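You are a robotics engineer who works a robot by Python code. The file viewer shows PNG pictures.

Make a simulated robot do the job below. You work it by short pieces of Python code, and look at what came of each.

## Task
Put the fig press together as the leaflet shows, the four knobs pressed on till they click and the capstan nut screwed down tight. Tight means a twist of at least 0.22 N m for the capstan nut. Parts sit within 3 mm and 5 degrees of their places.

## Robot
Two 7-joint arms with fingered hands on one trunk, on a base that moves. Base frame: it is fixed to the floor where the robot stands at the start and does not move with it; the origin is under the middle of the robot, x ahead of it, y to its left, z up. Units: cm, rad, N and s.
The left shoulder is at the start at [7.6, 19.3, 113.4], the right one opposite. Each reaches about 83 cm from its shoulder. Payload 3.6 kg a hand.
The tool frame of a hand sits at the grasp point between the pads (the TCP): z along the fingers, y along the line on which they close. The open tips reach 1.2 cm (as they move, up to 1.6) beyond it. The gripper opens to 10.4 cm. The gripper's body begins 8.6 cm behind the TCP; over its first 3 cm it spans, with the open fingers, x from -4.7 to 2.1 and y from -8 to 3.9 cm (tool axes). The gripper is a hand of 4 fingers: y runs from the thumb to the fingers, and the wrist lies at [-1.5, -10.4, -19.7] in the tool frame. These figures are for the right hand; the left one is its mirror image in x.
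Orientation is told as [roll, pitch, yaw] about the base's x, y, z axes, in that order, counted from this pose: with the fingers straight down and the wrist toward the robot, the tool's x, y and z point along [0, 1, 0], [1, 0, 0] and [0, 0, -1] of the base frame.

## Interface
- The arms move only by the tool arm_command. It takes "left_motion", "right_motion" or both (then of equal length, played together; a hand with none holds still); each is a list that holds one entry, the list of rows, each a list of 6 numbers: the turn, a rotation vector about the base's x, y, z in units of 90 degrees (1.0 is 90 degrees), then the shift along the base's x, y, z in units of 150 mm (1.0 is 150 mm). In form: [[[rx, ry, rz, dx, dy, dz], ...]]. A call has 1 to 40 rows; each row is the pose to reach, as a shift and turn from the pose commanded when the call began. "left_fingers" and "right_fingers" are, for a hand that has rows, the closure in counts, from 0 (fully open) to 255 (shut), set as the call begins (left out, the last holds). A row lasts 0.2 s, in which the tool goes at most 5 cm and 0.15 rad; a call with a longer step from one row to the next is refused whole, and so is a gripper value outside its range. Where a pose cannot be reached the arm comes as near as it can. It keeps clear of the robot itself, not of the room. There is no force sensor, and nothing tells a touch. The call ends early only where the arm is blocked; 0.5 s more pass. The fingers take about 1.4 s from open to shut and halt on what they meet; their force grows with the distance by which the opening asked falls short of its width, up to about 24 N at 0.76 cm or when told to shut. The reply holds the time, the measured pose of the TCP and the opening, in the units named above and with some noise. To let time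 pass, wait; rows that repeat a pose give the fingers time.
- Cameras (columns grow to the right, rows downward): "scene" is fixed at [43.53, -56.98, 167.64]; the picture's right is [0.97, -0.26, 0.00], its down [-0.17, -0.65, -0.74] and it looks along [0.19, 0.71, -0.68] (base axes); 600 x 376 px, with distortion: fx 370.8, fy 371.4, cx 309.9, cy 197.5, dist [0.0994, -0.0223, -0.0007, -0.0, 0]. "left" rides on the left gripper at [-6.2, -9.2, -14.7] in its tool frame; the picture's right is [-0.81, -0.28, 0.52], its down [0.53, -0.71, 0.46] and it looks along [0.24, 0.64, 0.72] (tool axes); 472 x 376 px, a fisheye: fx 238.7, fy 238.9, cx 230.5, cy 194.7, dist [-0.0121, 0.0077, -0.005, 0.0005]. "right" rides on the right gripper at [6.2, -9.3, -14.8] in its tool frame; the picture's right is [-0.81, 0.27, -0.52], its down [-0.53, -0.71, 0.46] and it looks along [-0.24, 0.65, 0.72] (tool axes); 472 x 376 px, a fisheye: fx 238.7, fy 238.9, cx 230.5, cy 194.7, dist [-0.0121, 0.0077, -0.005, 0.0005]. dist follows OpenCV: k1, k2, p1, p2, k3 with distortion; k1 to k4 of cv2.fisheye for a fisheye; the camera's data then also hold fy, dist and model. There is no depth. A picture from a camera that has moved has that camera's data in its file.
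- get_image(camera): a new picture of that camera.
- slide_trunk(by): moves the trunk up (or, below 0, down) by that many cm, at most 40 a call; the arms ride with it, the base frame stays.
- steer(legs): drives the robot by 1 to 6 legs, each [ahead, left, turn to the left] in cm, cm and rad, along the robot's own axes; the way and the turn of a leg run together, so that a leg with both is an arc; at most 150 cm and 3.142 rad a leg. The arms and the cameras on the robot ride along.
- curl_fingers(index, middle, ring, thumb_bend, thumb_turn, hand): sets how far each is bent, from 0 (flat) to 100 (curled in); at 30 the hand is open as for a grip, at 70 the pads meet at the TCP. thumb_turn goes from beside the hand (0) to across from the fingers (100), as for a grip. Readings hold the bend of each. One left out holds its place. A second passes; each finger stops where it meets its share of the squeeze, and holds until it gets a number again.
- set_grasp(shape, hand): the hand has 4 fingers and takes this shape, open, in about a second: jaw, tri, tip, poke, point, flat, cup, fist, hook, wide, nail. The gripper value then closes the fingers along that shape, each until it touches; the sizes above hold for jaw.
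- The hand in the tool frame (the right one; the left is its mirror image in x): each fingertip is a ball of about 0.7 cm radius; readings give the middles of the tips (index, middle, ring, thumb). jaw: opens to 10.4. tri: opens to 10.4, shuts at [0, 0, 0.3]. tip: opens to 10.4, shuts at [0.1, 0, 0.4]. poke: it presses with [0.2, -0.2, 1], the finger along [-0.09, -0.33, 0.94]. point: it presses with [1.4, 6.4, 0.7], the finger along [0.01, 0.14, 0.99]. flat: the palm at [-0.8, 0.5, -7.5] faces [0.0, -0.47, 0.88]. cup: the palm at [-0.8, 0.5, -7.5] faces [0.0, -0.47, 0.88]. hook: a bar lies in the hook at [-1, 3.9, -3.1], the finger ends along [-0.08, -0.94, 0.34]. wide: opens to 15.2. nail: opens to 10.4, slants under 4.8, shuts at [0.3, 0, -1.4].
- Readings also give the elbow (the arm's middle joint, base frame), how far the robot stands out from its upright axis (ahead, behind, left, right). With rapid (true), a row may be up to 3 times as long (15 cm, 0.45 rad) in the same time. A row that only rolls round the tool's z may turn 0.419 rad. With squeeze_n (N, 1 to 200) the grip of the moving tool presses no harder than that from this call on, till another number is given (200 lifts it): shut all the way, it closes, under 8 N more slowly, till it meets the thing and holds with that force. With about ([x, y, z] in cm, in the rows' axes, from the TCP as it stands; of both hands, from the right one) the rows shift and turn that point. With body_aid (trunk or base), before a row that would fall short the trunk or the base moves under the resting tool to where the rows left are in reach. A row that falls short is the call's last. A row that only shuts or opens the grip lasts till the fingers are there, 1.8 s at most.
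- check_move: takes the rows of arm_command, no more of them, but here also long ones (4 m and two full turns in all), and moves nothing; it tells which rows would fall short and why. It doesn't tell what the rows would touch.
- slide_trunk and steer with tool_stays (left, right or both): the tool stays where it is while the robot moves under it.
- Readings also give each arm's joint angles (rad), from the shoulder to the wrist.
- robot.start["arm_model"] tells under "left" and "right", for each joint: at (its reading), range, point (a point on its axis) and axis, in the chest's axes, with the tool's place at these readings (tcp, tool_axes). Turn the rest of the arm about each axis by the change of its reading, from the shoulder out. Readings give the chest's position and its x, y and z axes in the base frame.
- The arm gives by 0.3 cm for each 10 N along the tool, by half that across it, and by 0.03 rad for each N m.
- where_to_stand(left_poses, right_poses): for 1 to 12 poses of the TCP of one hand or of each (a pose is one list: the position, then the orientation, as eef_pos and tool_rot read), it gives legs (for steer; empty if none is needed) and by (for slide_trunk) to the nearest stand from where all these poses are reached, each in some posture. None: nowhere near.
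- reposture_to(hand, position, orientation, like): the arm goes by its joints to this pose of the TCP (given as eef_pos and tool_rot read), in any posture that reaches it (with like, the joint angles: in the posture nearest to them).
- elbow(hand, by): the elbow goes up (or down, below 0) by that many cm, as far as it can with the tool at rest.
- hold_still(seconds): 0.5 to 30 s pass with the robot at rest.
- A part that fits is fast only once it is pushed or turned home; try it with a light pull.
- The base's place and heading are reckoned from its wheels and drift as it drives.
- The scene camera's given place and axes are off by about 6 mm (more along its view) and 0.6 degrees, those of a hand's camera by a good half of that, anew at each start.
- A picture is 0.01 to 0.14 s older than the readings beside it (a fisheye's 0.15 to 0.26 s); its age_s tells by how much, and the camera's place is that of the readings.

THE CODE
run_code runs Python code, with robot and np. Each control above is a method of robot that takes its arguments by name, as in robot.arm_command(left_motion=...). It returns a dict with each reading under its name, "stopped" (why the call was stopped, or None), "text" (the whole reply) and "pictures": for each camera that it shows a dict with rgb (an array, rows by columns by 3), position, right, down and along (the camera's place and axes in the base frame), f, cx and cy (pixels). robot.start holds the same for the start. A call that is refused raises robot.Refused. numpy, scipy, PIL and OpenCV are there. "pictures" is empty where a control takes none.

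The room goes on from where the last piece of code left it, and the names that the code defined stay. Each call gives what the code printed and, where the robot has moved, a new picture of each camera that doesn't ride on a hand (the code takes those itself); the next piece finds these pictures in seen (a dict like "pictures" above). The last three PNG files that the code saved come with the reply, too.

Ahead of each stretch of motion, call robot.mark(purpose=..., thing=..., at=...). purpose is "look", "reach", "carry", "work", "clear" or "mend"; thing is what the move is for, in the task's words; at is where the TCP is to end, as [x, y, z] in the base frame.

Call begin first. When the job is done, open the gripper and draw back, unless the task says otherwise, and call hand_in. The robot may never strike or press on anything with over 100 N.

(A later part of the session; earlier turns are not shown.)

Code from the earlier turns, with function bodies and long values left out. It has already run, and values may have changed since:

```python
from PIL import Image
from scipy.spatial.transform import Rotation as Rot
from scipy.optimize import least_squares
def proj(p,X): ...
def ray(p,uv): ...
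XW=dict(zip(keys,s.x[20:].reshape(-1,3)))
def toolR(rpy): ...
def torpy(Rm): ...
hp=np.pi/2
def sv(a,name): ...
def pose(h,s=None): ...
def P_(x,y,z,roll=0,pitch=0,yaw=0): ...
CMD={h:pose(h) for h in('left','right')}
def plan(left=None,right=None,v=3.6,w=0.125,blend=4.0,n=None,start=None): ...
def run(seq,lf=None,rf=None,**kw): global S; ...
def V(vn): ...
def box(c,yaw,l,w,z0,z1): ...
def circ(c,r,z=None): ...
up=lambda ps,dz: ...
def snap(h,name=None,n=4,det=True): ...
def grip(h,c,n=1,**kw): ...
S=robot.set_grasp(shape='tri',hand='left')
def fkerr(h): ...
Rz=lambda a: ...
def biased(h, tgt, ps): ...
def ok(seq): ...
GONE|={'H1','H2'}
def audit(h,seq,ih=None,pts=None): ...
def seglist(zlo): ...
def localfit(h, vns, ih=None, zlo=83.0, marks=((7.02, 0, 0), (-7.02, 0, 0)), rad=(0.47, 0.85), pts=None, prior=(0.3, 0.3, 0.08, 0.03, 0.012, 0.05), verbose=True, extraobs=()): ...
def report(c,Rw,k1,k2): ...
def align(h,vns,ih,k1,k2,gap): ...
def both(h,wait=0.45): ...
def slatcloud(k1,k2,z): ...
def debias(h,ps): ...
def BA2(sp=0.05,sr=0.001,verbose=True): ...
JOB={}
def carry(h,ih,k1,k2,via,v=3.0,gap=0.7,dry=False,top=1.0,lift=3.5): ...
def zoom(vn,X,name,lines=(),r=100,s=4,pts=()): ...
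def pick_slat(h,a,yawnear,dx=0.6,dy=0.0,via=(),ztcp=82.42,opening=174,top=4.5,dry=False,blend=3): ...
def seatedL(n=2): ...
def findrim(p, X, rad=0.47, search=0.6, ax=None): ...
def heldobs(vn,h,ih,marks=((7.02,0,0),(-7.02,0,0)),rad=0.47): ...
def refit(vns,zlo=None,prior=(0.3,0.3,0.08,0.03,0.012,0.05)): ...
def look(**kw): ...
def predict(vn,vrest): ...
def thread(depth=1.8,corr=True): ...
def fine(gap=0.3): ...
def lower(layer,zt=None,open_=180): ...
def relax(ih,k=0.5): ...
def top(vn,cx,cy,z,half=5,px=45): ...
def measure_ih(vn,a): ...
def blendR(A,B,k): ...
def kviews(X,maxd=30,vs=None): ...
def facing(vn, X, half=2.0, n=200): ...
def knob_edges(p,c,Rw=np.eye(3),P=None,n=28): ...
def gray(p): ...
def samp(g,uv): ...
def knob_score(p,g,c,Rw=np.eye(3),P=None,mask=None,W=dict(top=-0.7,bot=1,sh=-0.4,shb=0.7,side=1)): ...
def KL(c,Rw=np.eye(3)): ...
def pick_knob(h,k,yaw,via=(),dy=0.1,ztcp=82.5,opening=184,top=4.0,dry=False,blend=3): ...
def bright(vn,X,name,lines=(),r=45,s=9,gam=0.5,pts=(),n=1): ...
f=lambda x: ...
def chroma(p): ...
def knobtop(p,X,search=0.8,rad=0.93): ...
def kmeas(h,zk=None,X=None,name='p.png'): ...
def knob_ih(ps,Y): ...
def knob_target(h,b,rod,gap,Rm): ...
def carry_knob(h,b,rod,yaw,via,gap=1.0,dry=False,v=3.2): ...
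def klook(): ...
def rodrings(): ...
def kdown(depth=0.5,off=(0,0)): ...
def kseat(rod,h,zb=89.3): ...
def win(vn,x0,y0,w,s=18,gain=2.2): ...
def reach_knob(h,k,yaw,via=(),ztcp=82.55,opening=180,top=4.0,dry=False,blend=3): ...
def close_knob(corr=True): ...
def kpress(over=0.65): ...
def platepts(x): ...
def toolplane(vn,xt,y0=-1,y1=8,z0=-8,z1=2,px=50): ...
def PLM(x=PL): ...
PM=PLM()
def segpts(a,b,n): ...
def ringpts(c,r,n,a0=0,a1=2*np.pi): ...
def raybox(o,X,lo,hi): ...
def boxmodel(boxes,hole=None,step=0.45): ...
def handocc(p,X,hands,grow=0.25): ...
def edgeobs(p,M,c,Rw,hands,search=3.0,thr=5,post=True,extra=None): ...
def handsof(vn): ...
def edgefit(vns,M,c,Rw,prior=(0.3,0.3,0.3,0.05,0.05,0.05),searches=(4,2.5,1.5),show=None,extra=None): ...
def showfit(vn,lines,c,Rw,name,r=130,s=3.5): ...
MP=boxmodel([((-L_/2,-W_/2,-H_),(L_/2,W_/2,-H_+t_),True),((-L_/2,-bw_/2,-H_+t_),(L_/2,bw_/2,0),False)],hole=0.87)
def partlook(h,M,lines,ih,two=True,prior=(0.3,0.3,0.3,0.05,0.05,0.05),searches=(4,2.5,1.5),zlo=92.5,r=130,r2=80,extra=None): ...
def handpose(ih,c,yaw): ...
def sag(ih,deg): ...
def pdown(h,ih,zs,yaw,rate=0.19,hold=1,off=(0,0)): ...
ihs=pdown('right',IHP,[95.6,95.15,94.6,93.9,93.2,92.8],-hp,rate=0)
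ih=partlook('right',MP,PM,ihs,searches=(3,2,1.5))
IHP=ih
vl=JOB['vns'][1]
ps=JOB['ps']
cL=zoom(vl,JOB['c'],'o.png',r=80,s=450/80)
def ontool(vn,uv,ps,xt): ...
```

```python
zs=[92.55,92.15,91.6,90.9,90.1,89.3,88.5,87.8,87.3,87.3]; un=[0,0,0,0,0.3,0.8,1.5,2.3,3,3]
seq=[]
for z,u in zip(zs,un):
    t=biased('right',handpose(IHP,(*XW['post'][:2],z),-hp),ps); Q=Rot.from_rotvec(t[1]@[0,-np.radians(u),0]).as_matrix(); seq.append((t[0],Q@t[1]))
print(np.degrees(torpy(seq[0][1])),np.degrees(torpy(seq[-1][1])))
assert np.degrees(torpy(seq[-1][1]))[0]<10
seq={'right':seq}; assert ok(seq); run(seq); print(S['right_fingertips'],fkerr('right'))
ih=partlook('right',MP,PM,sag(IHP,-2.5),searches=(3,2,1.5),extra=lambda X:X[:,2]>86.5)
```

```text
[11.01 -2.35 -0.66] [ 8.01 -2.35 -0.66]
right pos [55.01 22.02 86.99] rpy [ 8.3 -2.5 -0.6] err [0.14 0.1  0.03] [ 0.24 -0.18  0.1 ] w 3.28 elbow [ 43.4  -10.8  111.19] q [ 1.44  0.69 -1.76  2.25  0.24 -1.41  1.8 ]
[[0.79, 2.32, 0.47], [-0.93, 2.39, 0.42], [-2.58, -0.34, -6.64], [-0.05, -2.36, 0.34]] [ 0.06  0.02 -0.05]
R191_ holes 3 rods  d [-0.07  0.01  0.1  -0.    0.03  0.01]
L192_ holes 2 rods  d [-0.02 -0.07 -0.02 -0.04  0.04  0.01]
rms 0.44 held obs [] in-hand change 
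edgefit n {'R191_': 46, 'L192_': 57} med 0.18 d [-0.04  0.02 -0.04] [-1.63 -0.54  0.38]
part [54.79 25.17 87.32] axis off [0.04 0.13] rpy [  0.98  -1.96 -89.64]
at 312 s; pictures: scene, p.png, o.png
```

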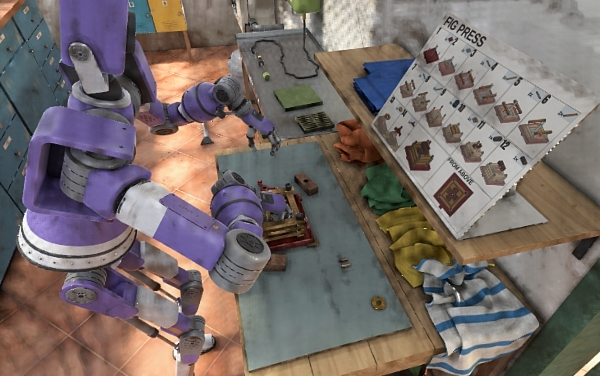

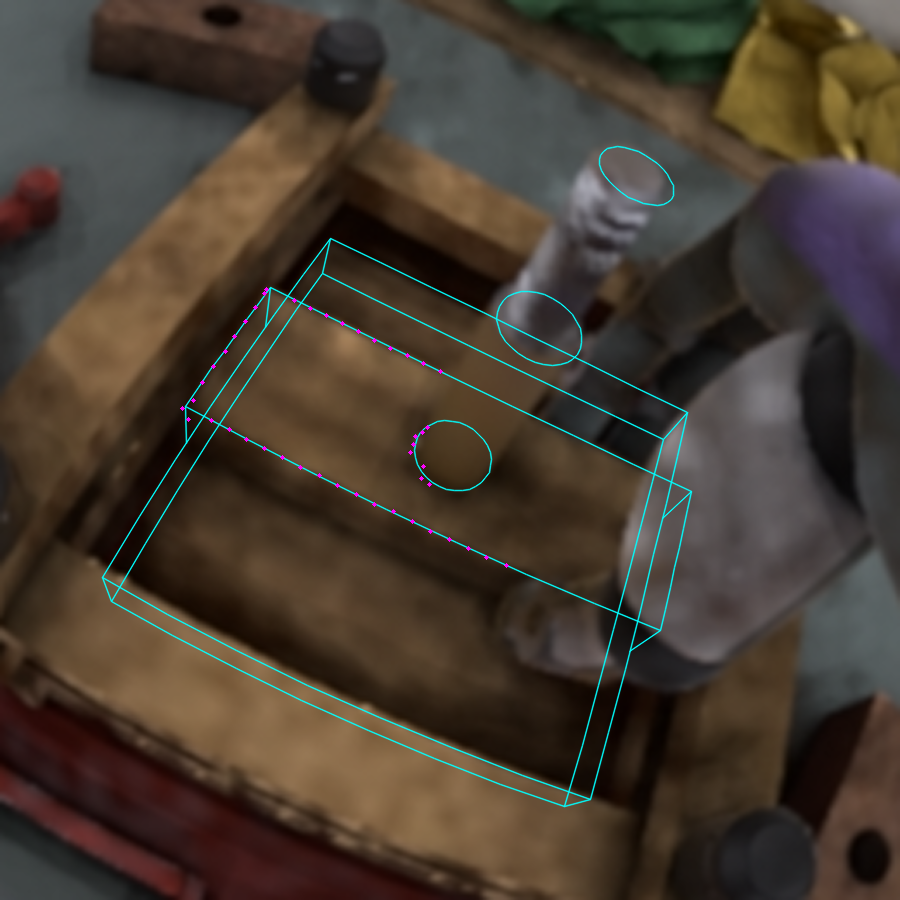

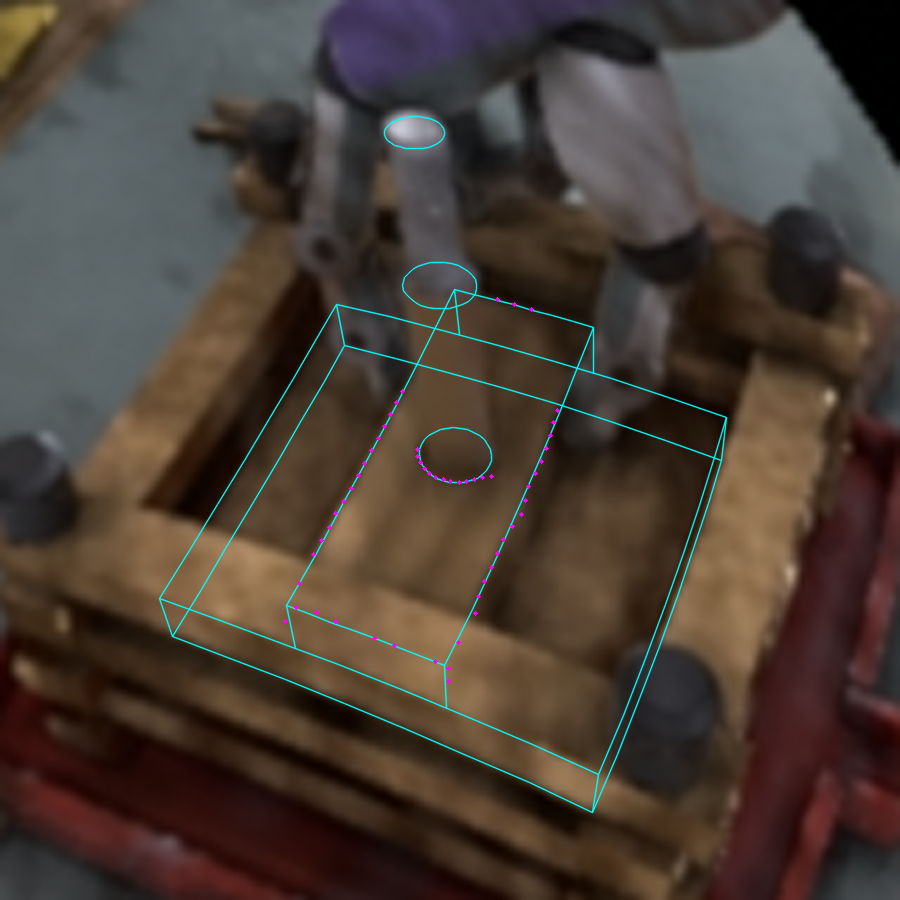

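```python
t=CMD['right']; robot.mark(purpose="clear",thing="pressing plate",at=[54.7,20.5,93.5])
t1=(t[0]+[-0.15,0,-0.1],t[1])
run({'right':[t1,t1,t1]},rf=143); print(S['right_fingertips'])
t2=(t1[0]+[0,-0.8,6.5],t1[1]); seq=plan(right=[up(t1,3),t2],v=2.2); seq['right']+=[t2]; assert ok(seq); run(seq)
vns=[snap('right',n=8),snap('left',n=8)]; localfit('right',vns,zlo=92.5)
def incrib(p):
    def f(X):
        m=np.ones(len(X),bool); C_=np.r_[XW['post'][:2],0]
        for lo,hi in(((-8.5,5.8,82),(8.5,8.1,89.4)),((-8.5,-8.1,82),(8.5,-5.8,89.4)),((5.8,-8.5,82),(8.1,8.5,88.2)),((-8.1,-8.5,82),(-5.8,8.5,88.2))): m&=~raybox(p['position']-C_,X-C_,np.array(lo),np.array(hi))
        return m
    return f
_edgeobs=edgeobs
def edgeobs(p,M,c,Rw,hands,search=3.0,thr=5,post=True,extra=None):
    f=incrib(p); return _edgeobs(p,M,c,Rw,hands,search,thr,post,(lambda X:f(X)&extra(X)) if extra else f)
c,Rw=edgefit(vns,MP,np.r_[XW['post'][:2],86.98],Rz(-hp),prior=(0.1,0.1,0.4,0.03,0.03,0.04),searches=(3,2,1.5)); print(c,Rot.from_matrix(Rw).as_euler('xyz',degrees=True))
showfit(vns[0],PM,c,Rw,'p.png',r=100,s=4.5); showfit(vns[1],PM,c,Rw,'o.png',r=80,s=450/80)
```

```text
right pos [54.76 22.03 86.89] rpy [ 7.8 -2.6 -0.4] err [0.04 0.11 0.03] [-0.16 -0.23  0.25] w 4.57 elbow [ 43.33 -10.67 110.96] q [ 1.44  0.68 -1.76  2.25  0.24 -1.42  1.8 ]
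[[0.86, 3.0, 0.38], [-0.88, 3.06, 0.41], [-2.57, -0.56, -6.41], [-0.14, -2.99, 0.22]]
right pos [54.68 21.38 93.44] rpy [ 7.8 -2.6 -0.5] err [-0.04  0.26  0.08] [-0.16 -0.23  0.14] w 4.54 elbow [ 44.08 -11.86 115.02] q [ 1.57  0.72 -1.68  2.39  0.43 -1.51  1.77]
R193_ holes 3 rods  d [-0.01  0.03 -0.27 -0.    0.04  0.05]
L194_ holes 2 rods  d [-0.   -0.09 -0.02 -0.05  0.03  0.01]
rms 0.73 held obs [] in-hand change 
edgefit n {'R193_': 106, 'L194_': 85} med 0.31 d [-0.04 -0.02  0.43] [ 1.48 -0.4   0.76]
[54.7  25.03 87.41] [  0.41   1.47 -89.23]
at 315 s; pictures: scene, p.png, o.png
```

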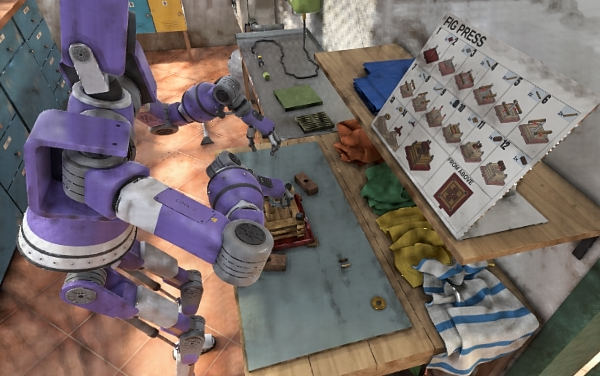

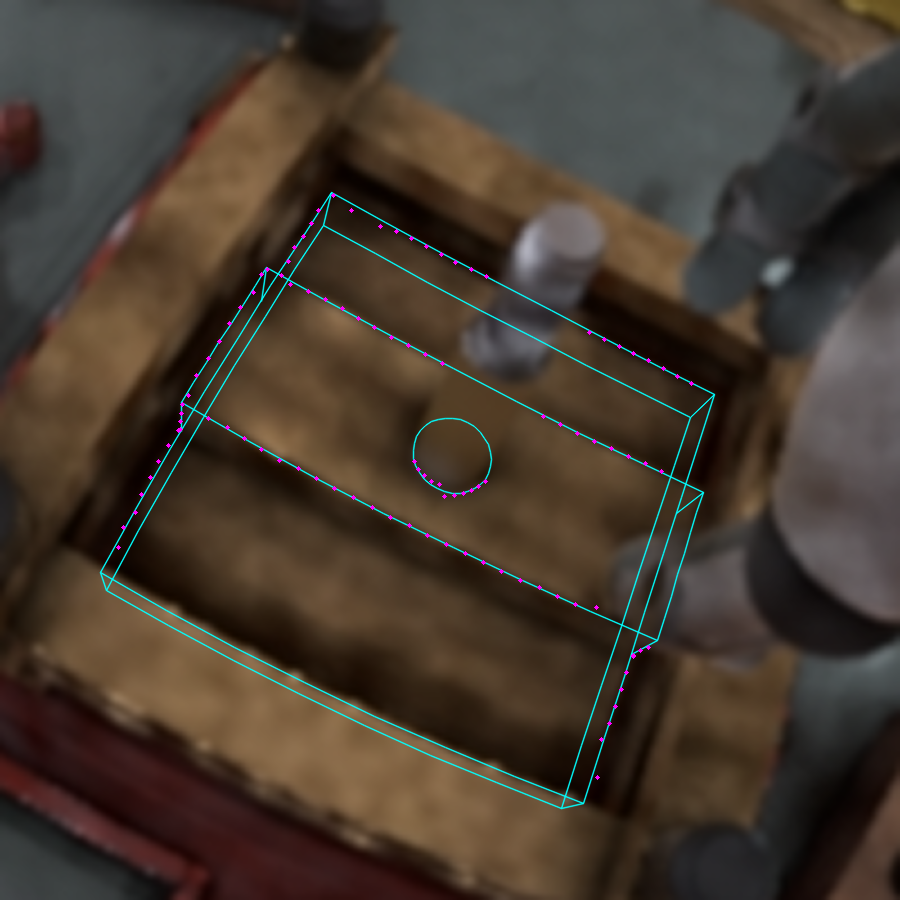

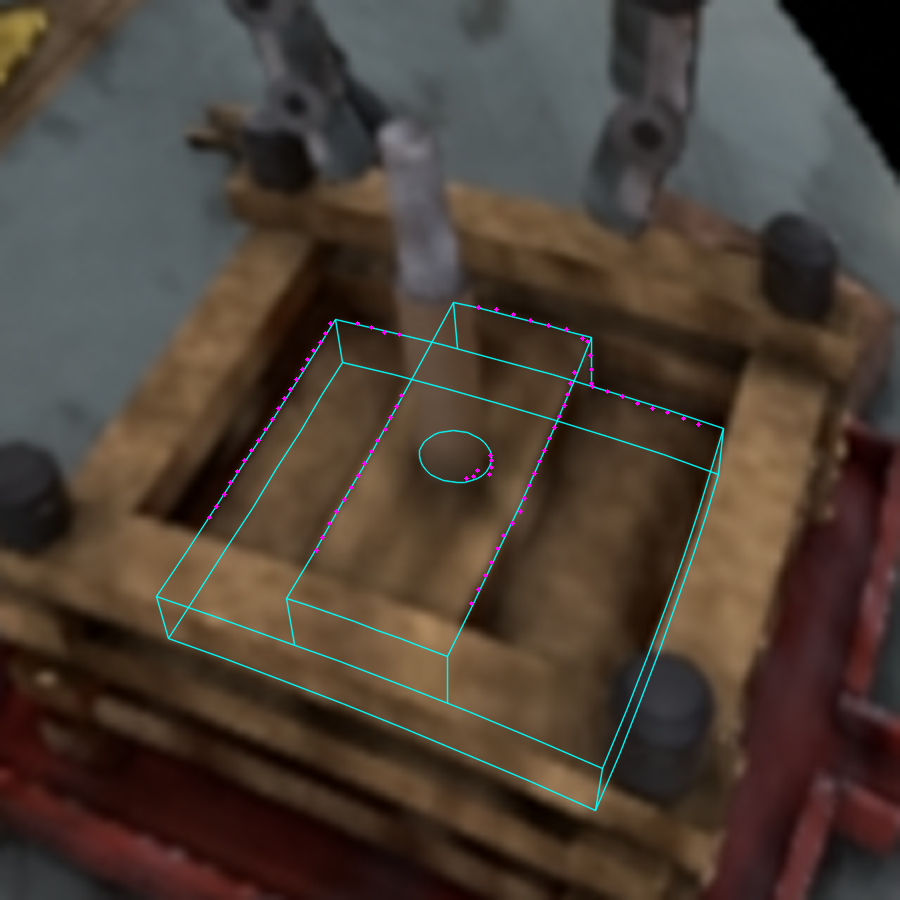

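```python
ims=[]
for v in ['R140_','R104_','L92_','R87_']:
    X=np.r_[XW['post'][:2],84.0]; L=[circ(np.r_[X[:2],z],1.6) for z in(83.9,84.35)]
    bright(v,X,'t.png',[],r=25,s=9,gam=0.9); a=np.array(Image.open('t.png').convert('RGB'))
    bright(v,X,'t.png',L,r=25,s=9,gam=0.9); b=np.array(Image.open('t.png').convert('RGB')); ims.append(np.vstack([a,b])); print(v,V(v)['position'])
sv(np.hstack(ims),'o.png')
for v in vns:
    c_,R_=edgefit([v],MP,c,Rw,prior=(0.05,0.05,0.4,0.03,0.03,0.04),searches=(2,1.5)); print(v,c_,Rot.from_matrix(R_).as_euler('xyz',degrees=True))
```

```text
R140_ [ 55.52   8.4  107.53]
R104_ [ 52.6   32.2  106.89]
L92_ [ 45.26  46.61 109.78]
R87_ [ 52.13  -3.04 109.87]
edgefit n {'R193_': 105} med 0.22 d [-0.03 -0.    0.05] [-0.1   0.42 -0.01]
R193_ [54.68 25.02 87.46] [ -0.01   1.38 -89.25]
edgefit n {'L194_': 84} med 0.18 d [ 0.02  0.   -0.02] [-0.05 -0.38 -0.13]
L194_ [54.72 25.03 87.38] [  0.79   1.41 -89.35]
at 315 s; pictures: t.png, o.png
```

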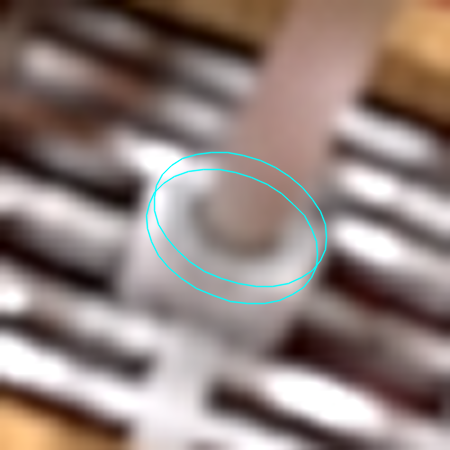

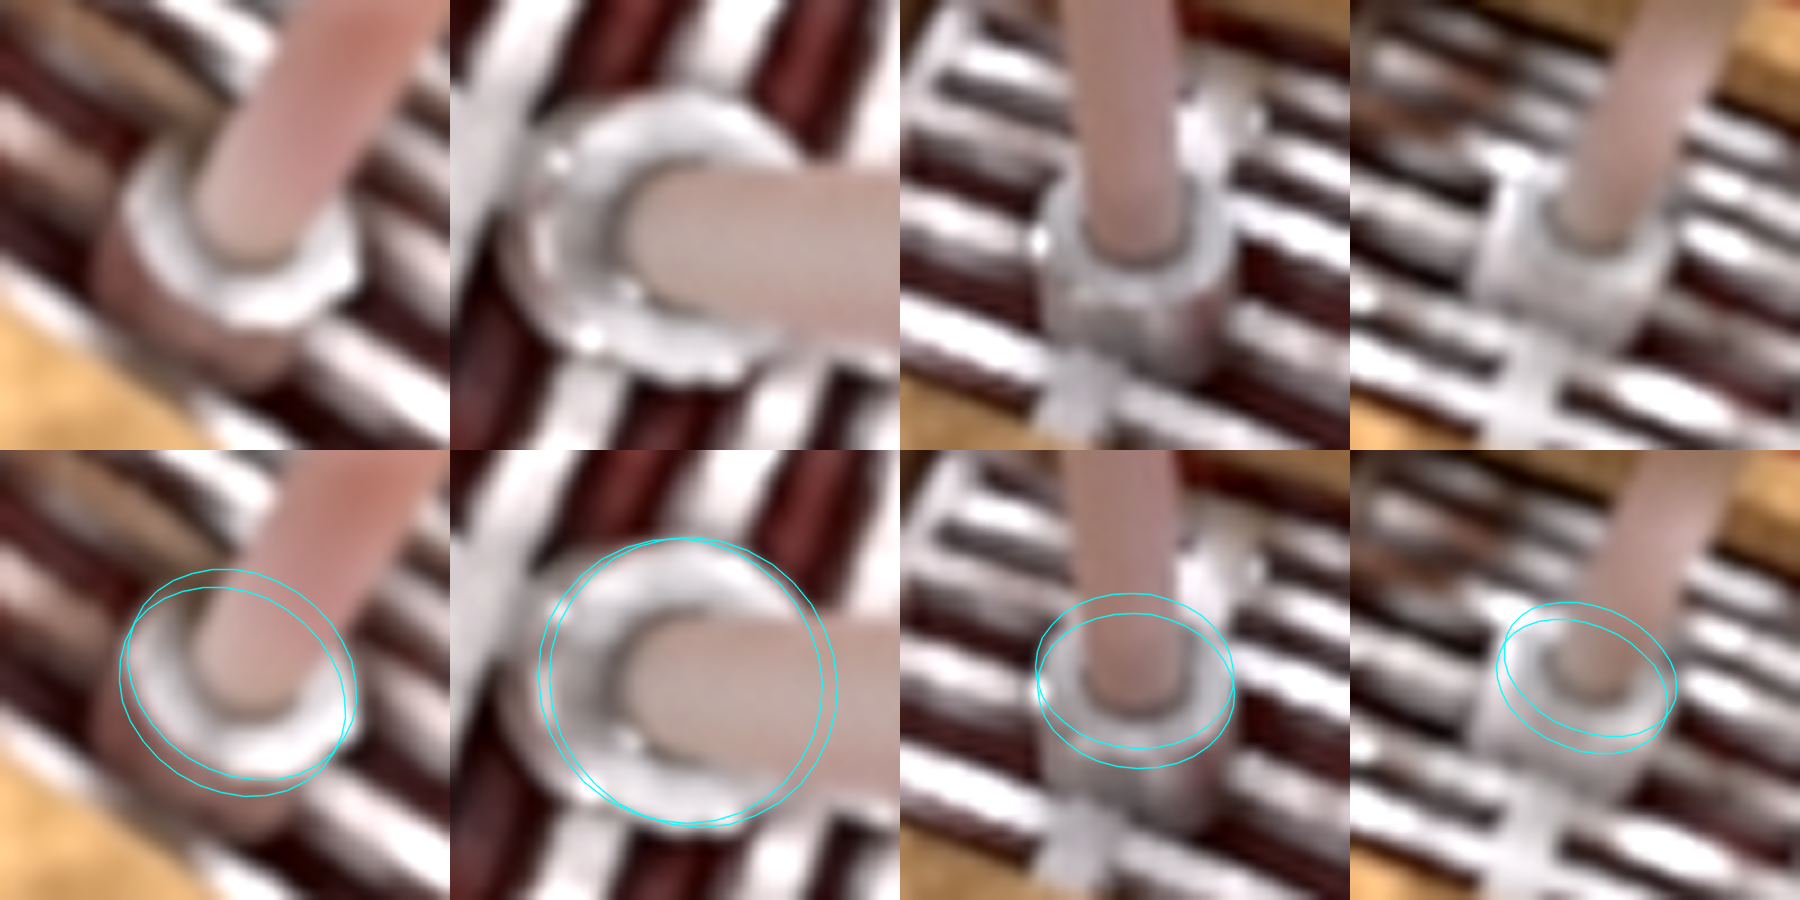

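```python
def blockM(L,W,H,rh=0.87): return boxmodel([((-L/2,-W/2,-H),(L/2,W/2,0),True)],hole=rh)
def fitblock(vs,c,yaw,dims=(9.8,3.8,2.8)):
    x=np.r_[c[:2],yaw,dims,0.87]; Ps={v:V(v) for v in vs}; H={v:handsof(v) for v in vs}; M0=blockM(*dims); n=len(M0['P'])
    def pts(x):
        P=M0['P'].copy(); P[:-28]*=x[3:6]/np.array(dims); P[-28:]*=x[6]/0.87; return P
    for s_ in(5,3,2,1.5):
        M=dict(M0,P=pts(x),boxes=[(np.array([-x[3]/2,-x[4]/2,-x[5]]),np.array([x[3]/2,x[4]/2,0]))]); cc=np.r_[x[:2],81.14+x[5]]
        OB={v:edgeobs(Ps[v],M,cc,Rz(x[2]),H[v],s_) for v in vs}; A={v:[np.array([o[k] for o in OB[v]]) for k in range(4)] for v in vs if len(OB[v])>3}
        o=least_squares(lambda x:np.concatenate([((proj(Ps[v],np.r_[x[:2],81.14+x[5]]+pts(x)[a[0]]@Rz(x[2]).T)-a[1])*a[2]).sum(1)*a[3]/0.6 for v,a in A.items()]),x,loss='cauchy'); x=o.x
    JOB['eobs']=OB; print(x,np.degrees(x[2]),{v:len(OB[v]) for v in vs},np.median(np.abs(o.fun)).round(2)); return x
def BLL(x): return box(np.zeros(3),0,x[3],x[4],-x[5],0)+[circ(np.zeros(3),x[6])]
B2=fitblock(['R137_','R138_','R131_','R140_','R90_'],XW['blk2'],np.radians(-17.4)); showfit('R138_',BLL(B2),np.r_[B2[:2],81.14+B2[5]],Rz(B2[2]),'p.png',r=100,s=4.5)
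B1=fitblock(['L83_','R104_','R191_','R189_'],XW['blk1'],np.radians(-72.2)); showfit('L83_',BLL(B1),np.r_[B1[:2],81.14+B1[5]],Rz(B1[2]),'o.png',r=100,s=4.5)
```

```text
[50.44  9.86 -0.3   9.98  3.87  2.82  0.81] -17.308289869092338 {'R137_': 127, 'R138_': 127, 'R131_': 88, 'R140_': 96, 'R90_': 123} 0.22
[69.93 40.79 -1.26  9.96  3.83  2.78  0.77] -72.18748611950419 {'L83_': 111, 'R104_': 118, 'R191_': 98, 'R189_': 114} 0.25
at 315 s; pictures: p.png, o.png
```

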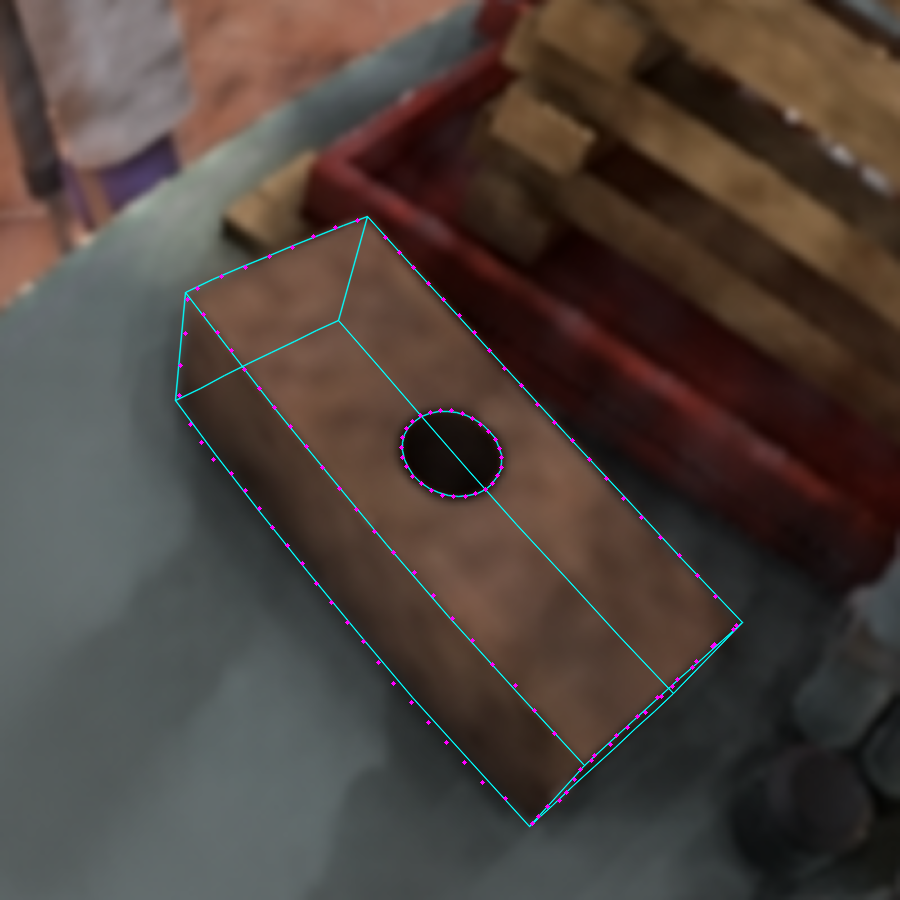

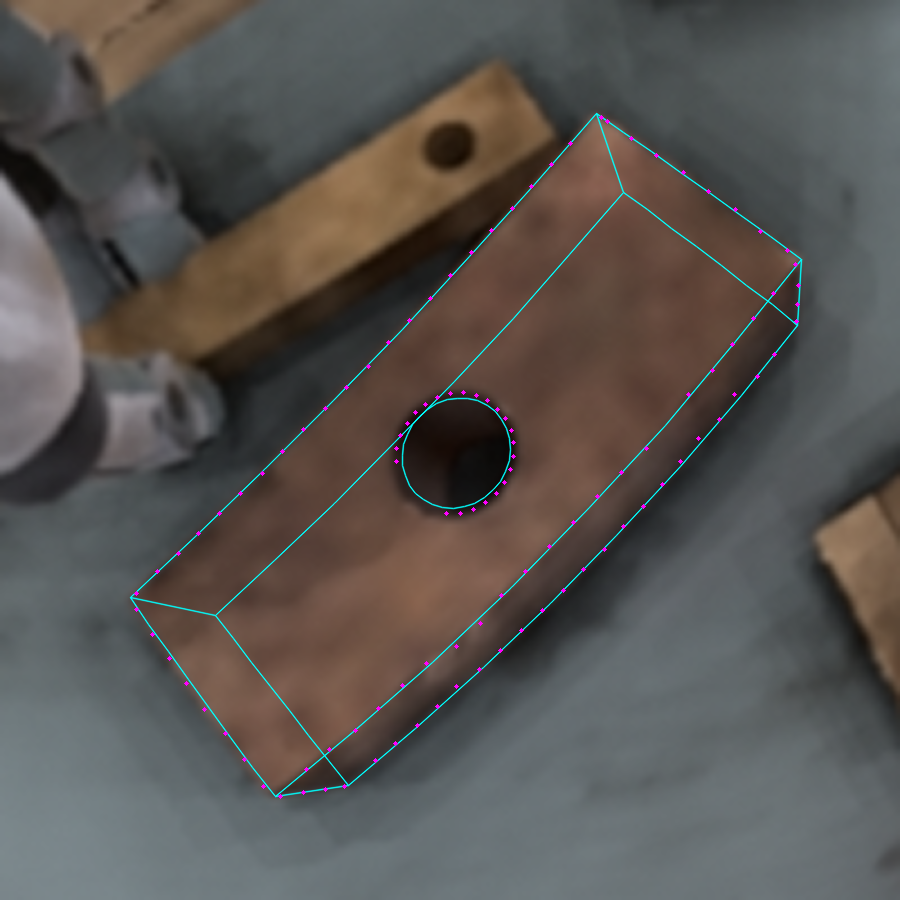

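```python
MB=blockM(9.97,3.85,2.8,0.82); BL=BLL([0,0,0,9.97,3.85,2.8,0.85])
Rm=toolR([0,0,hp+B2[2]]); g=debias('right',(np.r_[B2[:2],83.4]+Rm@[-1.2,0,0],Rm)); print(g[0])
seq=plan(right=[P_(53.7,14.5,93.6,0.04,0,0.55),up(g,7),up(g,1.8)],blend=3); seq['right']+=[up(g,0.7),g]; audit('right',seq); print([np.round(s[0],1).tolist() for s in seq['right']]); assert ok(seq)
robot.mark(purpose="reach",thing="lower block",at=g[0].tolist())
run(seq,rf=133); print(S['right_fingertips'])
grip('right',185,n=5); print(S['right_fingertips']); GONE.add('blk2')
ps=pose('right'); c0=np.r_[B2[:2],83.95]; ps=(ps[0]+[-0.14,0.15,0.1],ps[1])
IHB=partlook('right',MB,BL,(ps[1].T@(c0-ps[0]),ps[1].T@Rz(B2[2])),two=False,prior=(0.3,0.3,0.1,0.01,0.01,0.05),r=110); print(IHB[0])
```

```text
[51.68  9.32 83.29]
right hand [3.0, 3.5, 3.4, 3.9, 4.9, 5.4, 5.8, 6.1, 5.8, 5.6, 5.5, 5.2, 5.0, 5.0, 5.0, 5.0]
[[54.6, 20.4, 93.4], [54.4, 19.3, 93.4], [54.2, 18.0, 93.5], [54.0, 16.6, 93.5], [53.8, 15.3, 93.6], [53.6, 14.2, 93.3], [53.2, 13.3, 92.9], [52.9, 12.5, 92.3], [52.6, 11.7, 91.8], [52.3, 10.8, 91.3], [51.9, 10.0, 90.7], [51.7, 9.3, 88.6], [51.7, 9.3, 86.3], [51.7, 9.3, 85.1], [51.7, 9.3, 84.0], [51.7, 9.3, 83.3]]
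right pos [51.69  9.31 83.35] rpy [ 0.  -0.2 72.5] err [ 0.01 -0.01  0.06] [ 0.22 -0.07 -0.16] w 4.91 elbow [ 35.68 -20.11 119.53] q [ 1.73  1.13 -2.08  2.02  1.5  -0.39 -0.52]
[[0.91, 3.23, 0.43], [-0.89, 3.14, 0.47], [-2.5, -0.64, -5.52], [0.08, -3.36, 0.31]]
right pos [51.67  9.32 83.38] rpy [ 0.  -0.2 72.5] err [-0.01  0.    0.09] [ 0.22 -0.07 -0.16] w 3.26 elbow [ 35.68 -20.11 119.53] q [ 1.74  1.13 -2.08  2.02  1.5  -0.39 -0.51]
[[0.92, 2.28, 0.35], [-0.98, 2.33, 0.39], [-2.42, -0.44, -6.5], [-0.03, -2.59, 0.24]]
R195_ holes 1 rods  d [-0.07  0.09  0.    0.03  0.02  0.02]
rms 0.43 held obs [] in-hand change 
edgefit n {'R195_': 80} med 0.14 d [-0.04 -0.21  0.08] [ 0.06  0.03 -0.2 ]
part [50.35  9.81 84.02] axis off [ -4.4  -15.24] rpy [  0.14   0.15 -17.55]
[ 1.13 -0.17 -0.55]
at 320 s; pictures: scene, p.png
```

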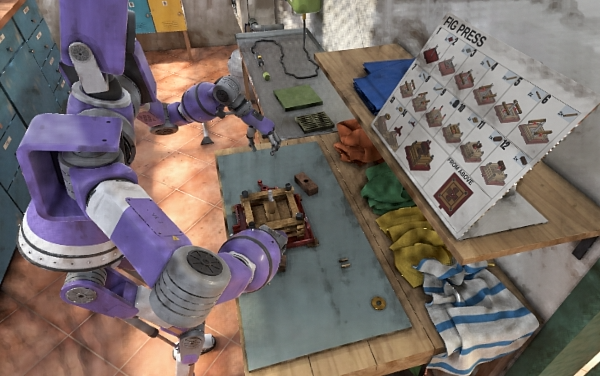

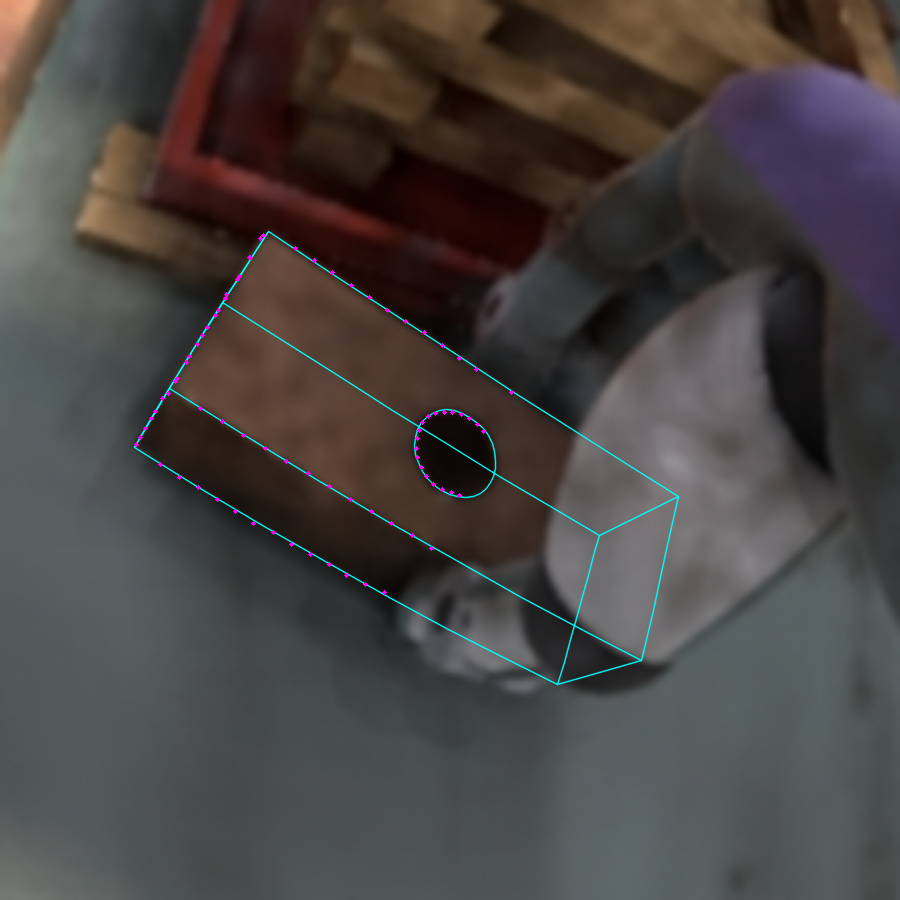

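```python
A=XW['post'][:2]; t=CMD['right']
wp=[up(t,8)]+[debias('right',handpose(IHB,c_,np.radians(y_))) for c_,y_ in(((51.3,12.5,97.3),-10),((53.8,20.5,100.2),-2),((*A,100.1),0),((*A,99.35),0))]
tg=debias('right',handpose(IHB,(*A,99.25),0))
seq=plan(right=wp,v=3.3,blend=3); seq['right']=[up(t,0.6)]+seq['right']+[tg,tg]; print([np.round(s[0]+s[1]@IHB[0],1).tolist() for s in seq['right']]); assert ok(seq)
robot.mark(purpose="carry",thing="lower block",at=[55.9,25.1,89.7])
run(seq); print(S['right_fingertips'])
IHB=partlook('right',MB,BL,IHB,searches=(4,2.5,1.5),r=110); print(IHB[0])
```

```text
[[50.6, 9.5, 84.4], [50.6, 9.5, 85.3], [50.6, 9.5, 87.9], [50.6, 9.7, 90.8], [50.9, 10.5, 93.7], [51.3, 12.0, 96.1], [52.0, 14.3, 97.9], [52.9, 16.9, 98.8], [53.7, 19.6, 99.7], [54.4, 22.4, 100.0], [54.8, 24.5, 100.0], [54.9, 24.9, 99.2], [54.9, 24.9, 99.1], [54.9, 24.9, 99.1]]
right pos [55.95 25.14 98.67] rpy [-0.3 -0.1 90. ] err [-0.07  0.08  0.08] [-0.06 -0.3  -0.04] w 3.24 elbow [ 46.03 -11.19 125.13] q [ 2.04  0.7  -1.87  1.98  1.82 -0.72 -0.45]
[[0.81, 2.23, 0.46], [-0.91, 2.2, 0.42], [-2.46, -0.4, -6.54], [-0.03, -2.59, 0.24]]
R196_ holes 1 rods  d [ 0.03 -0.04 -0.03 -0.04 -0.01 -0.02]
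L197_ holes 2 rods  d [-0.01 -0.11 -0.02 -0.05  0.03  0.01]
rms 0.53 held obs [] in-hand change 
edgefit n {'R196_': 76, 'L197_': 89} med 0.32 d [-0.04 -0.06 -0.05] [ 1.31 -1.21  0.5 ]
part [54.69 24.94 99.2 ] axis off [-0.05 -0.1 ] rpy [ 1.24 -1.35  0.31]
[ 1.17 -0.23 -0.5 ]
at 324 s; pictures: scene, p.png, o.png
```

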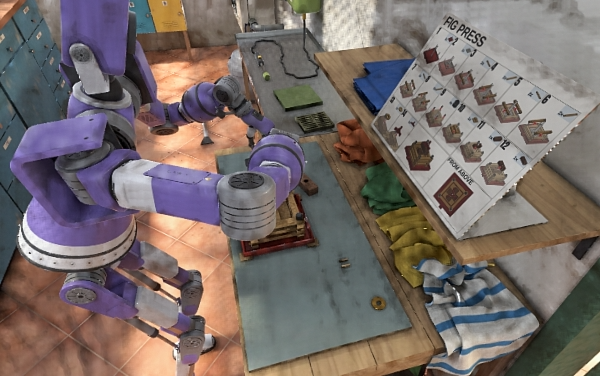

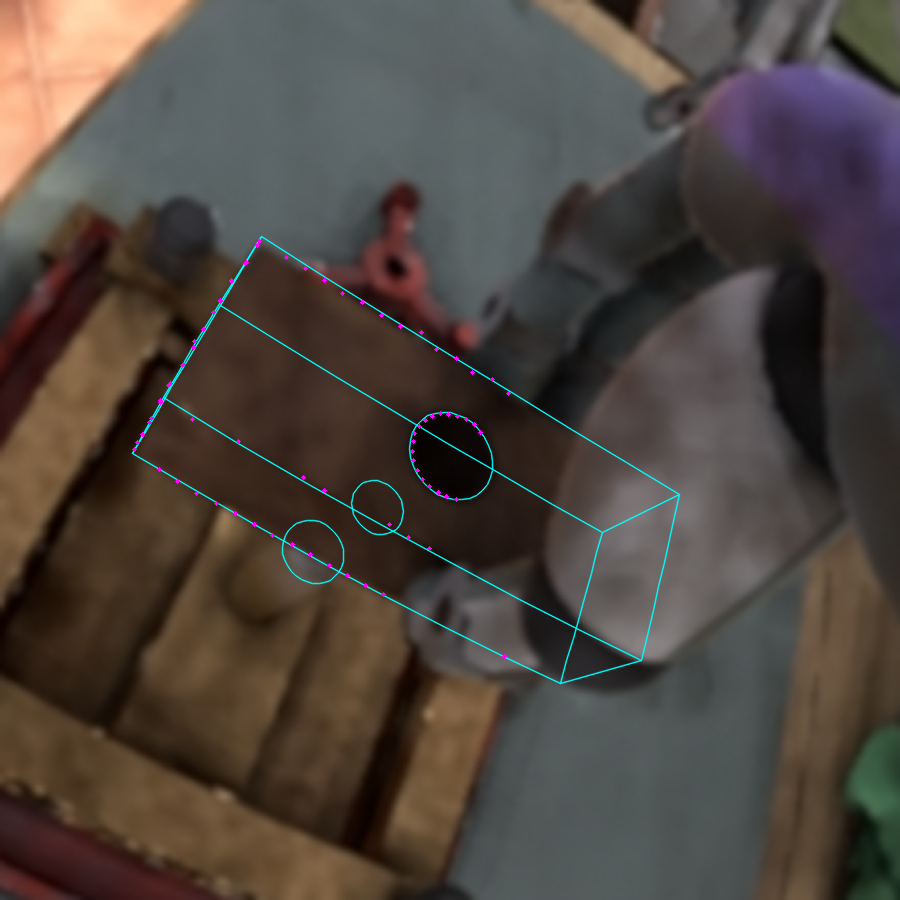

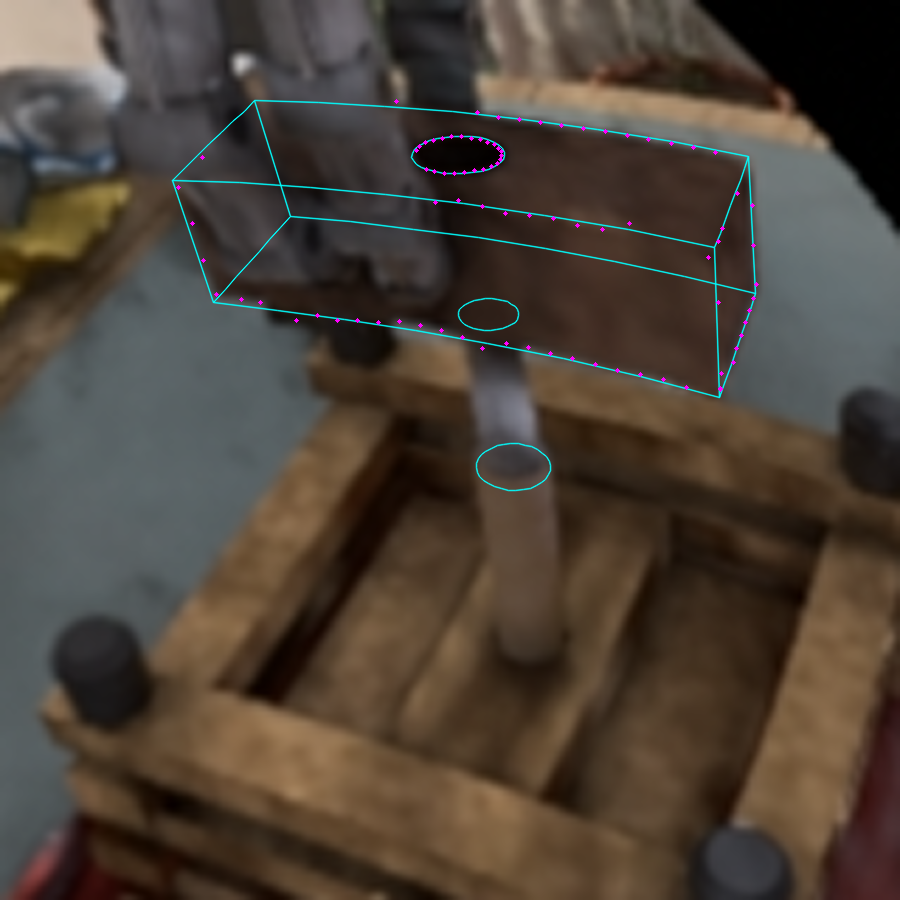

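```python
ihs=pdown('right',IHB,[98.95,98.5,97.9,97.0,96.1,95.5],0,rate=0)
IHB=partlook('right',MB,BL,IHB,searches=(3,2,1.5),r=110); print(IHB[0])
```

```text
right pos [56.08 25.18 94.95] rpy [ 1.   1.  89.8] err [0.02 0.04 0.09] [ 0.03 -0.32  0.12] w 3.25 elbow [ 46.74 -10.3  123.76] q [ 1.98  0.66 -1.91  1.92  1.79 -0.68 -0.47]
[[0.81, 2.23, 0.46], [-0.9, 2.16, 0.31], [-2.46, -0.4, -6.54], [-0.03, -2.59, 0.24]] [ 0.04 -0.04  0.22]
R198_ holes 1 rods  d [ 0.02  0.1   0.09  0.12 -0.02  0.  ]
L199_ holes 2 rods  d [-0.01 -0.1  -0.02 -0.05  0.03  0.02]
rms 0.67 held obs [] in-hand change 
edgefit n {'R198_': 65, 'L199_': 89} med 0.37 d [-0.03 -0.1   0.25] [ 0.82 -1.17 -1.38]
part [54.75 25.03 95.85] axis off [ 0.   -0.02] rpy [ 1.12 -1.21 -1.04]
[ 1.2  -0.34 -0.74]
at 325 s; pictures: scene, p.png, o.png
```

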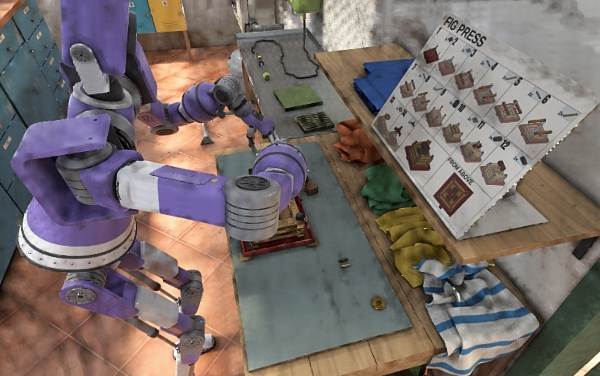

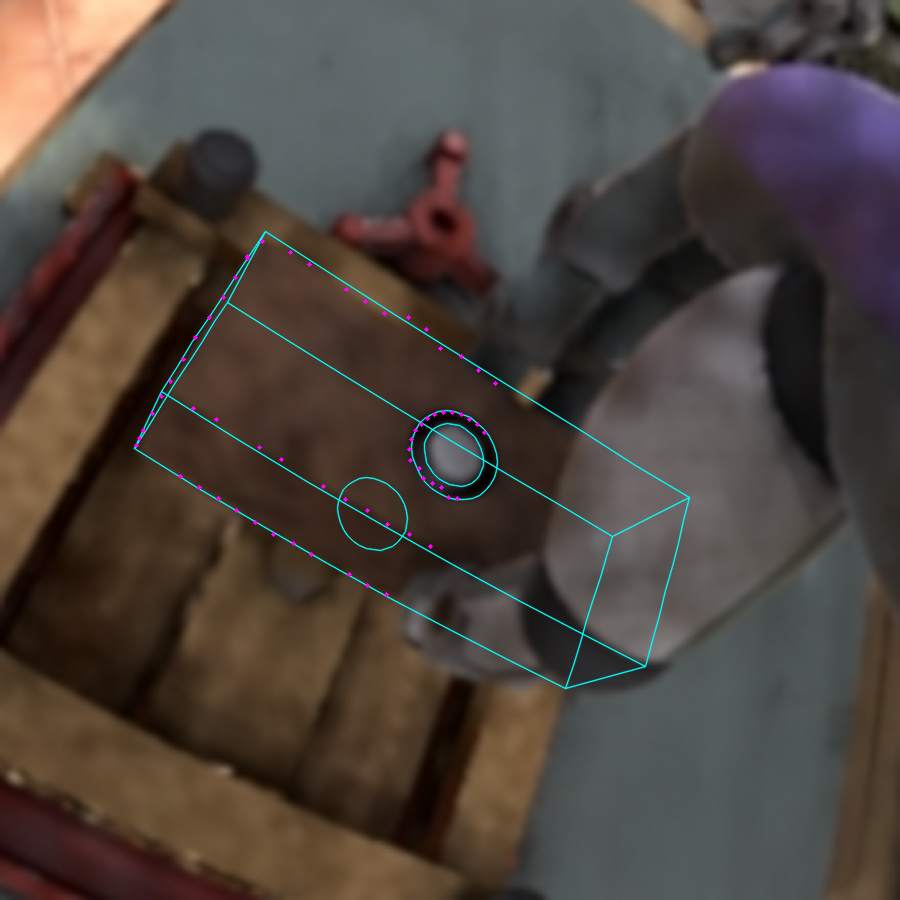

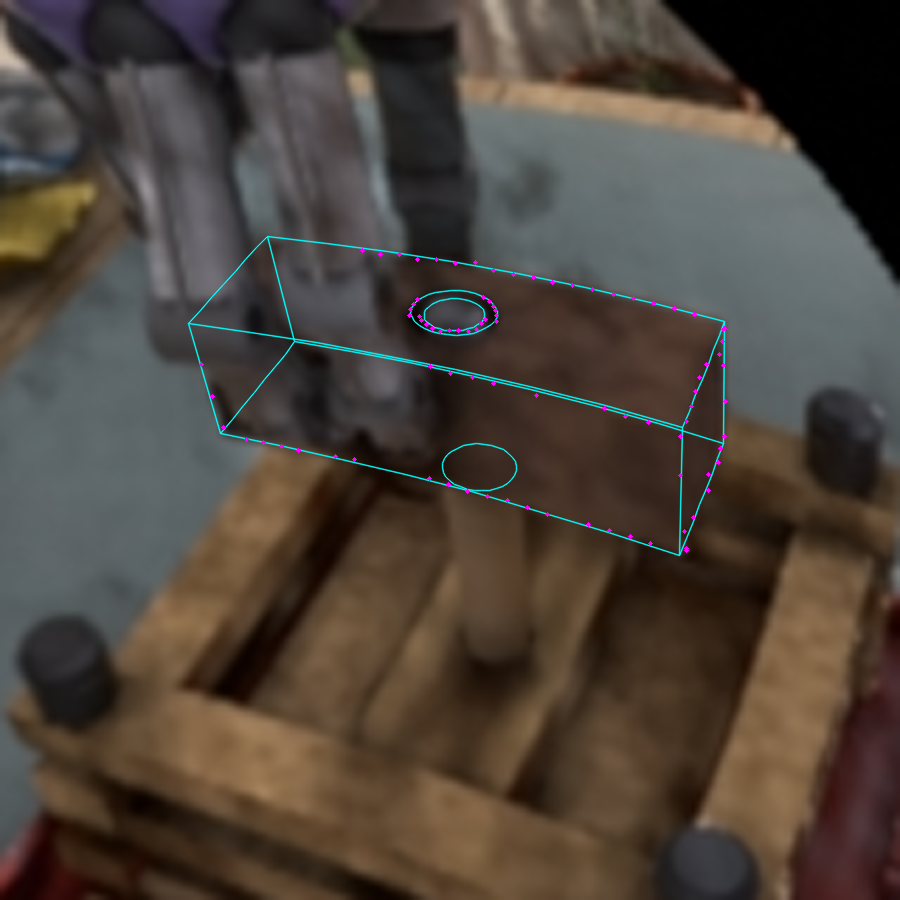

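```python
IHB=ihs; t=CMD['right']
seq={'right':[up(t,-d) for d in(0.35,0.8,1.4,2.3,3.3,4.2,4.8,5.25,5.25,5.25)]}; assert ok(seq); run(seq); print(S['right_fingertips'],fkerr('right'))
IHB=partlook('right',MB,BL,IHB,searches=(3,2,1.5),r=110); print(IHB[0])
```

```text
right pos [56.02 25.21 89.6 ] rpy [ 1.2  1.1 90. ] err [-0.04  0.07 -0.01] [-0.02 -0.09  0.28] w 3.25 elbow [ 47.35  -9.13 120.88] q [ 1.87  0.62 -1.96  1.85  1.73 -0.6  -0.52]
[[0.81, 2.23, 0.46], [-0.9, 2.16, 0.31], [-2.46, -0.4, -6.54], [-0.03, -2.59, 0.24]] [-0.17 -0.06 -0.03]
R200_ holes 0 rods  d [0. 0. 0. 0. 0. 0.]
L201_ holes 2 rods  d [-0.03 -0.07 -0.03 -0.04  0.05  0.  ]
rms 0.36 held obs [] in-hand change 
edgefit n {'R200_': 59, 'L201_': 71} med 0.35 d [-0.06  0.03  0.06] [-1.68 -0.63 -0.79]
part [54.6  25.05 90.2 ] axis off [-0.15  0.  ] rpy [-1.64 -0.66 -0.43]
[ 1.23 -0.2  -0.56]
at 327 s; pictures: scene, p.png, o.png
```

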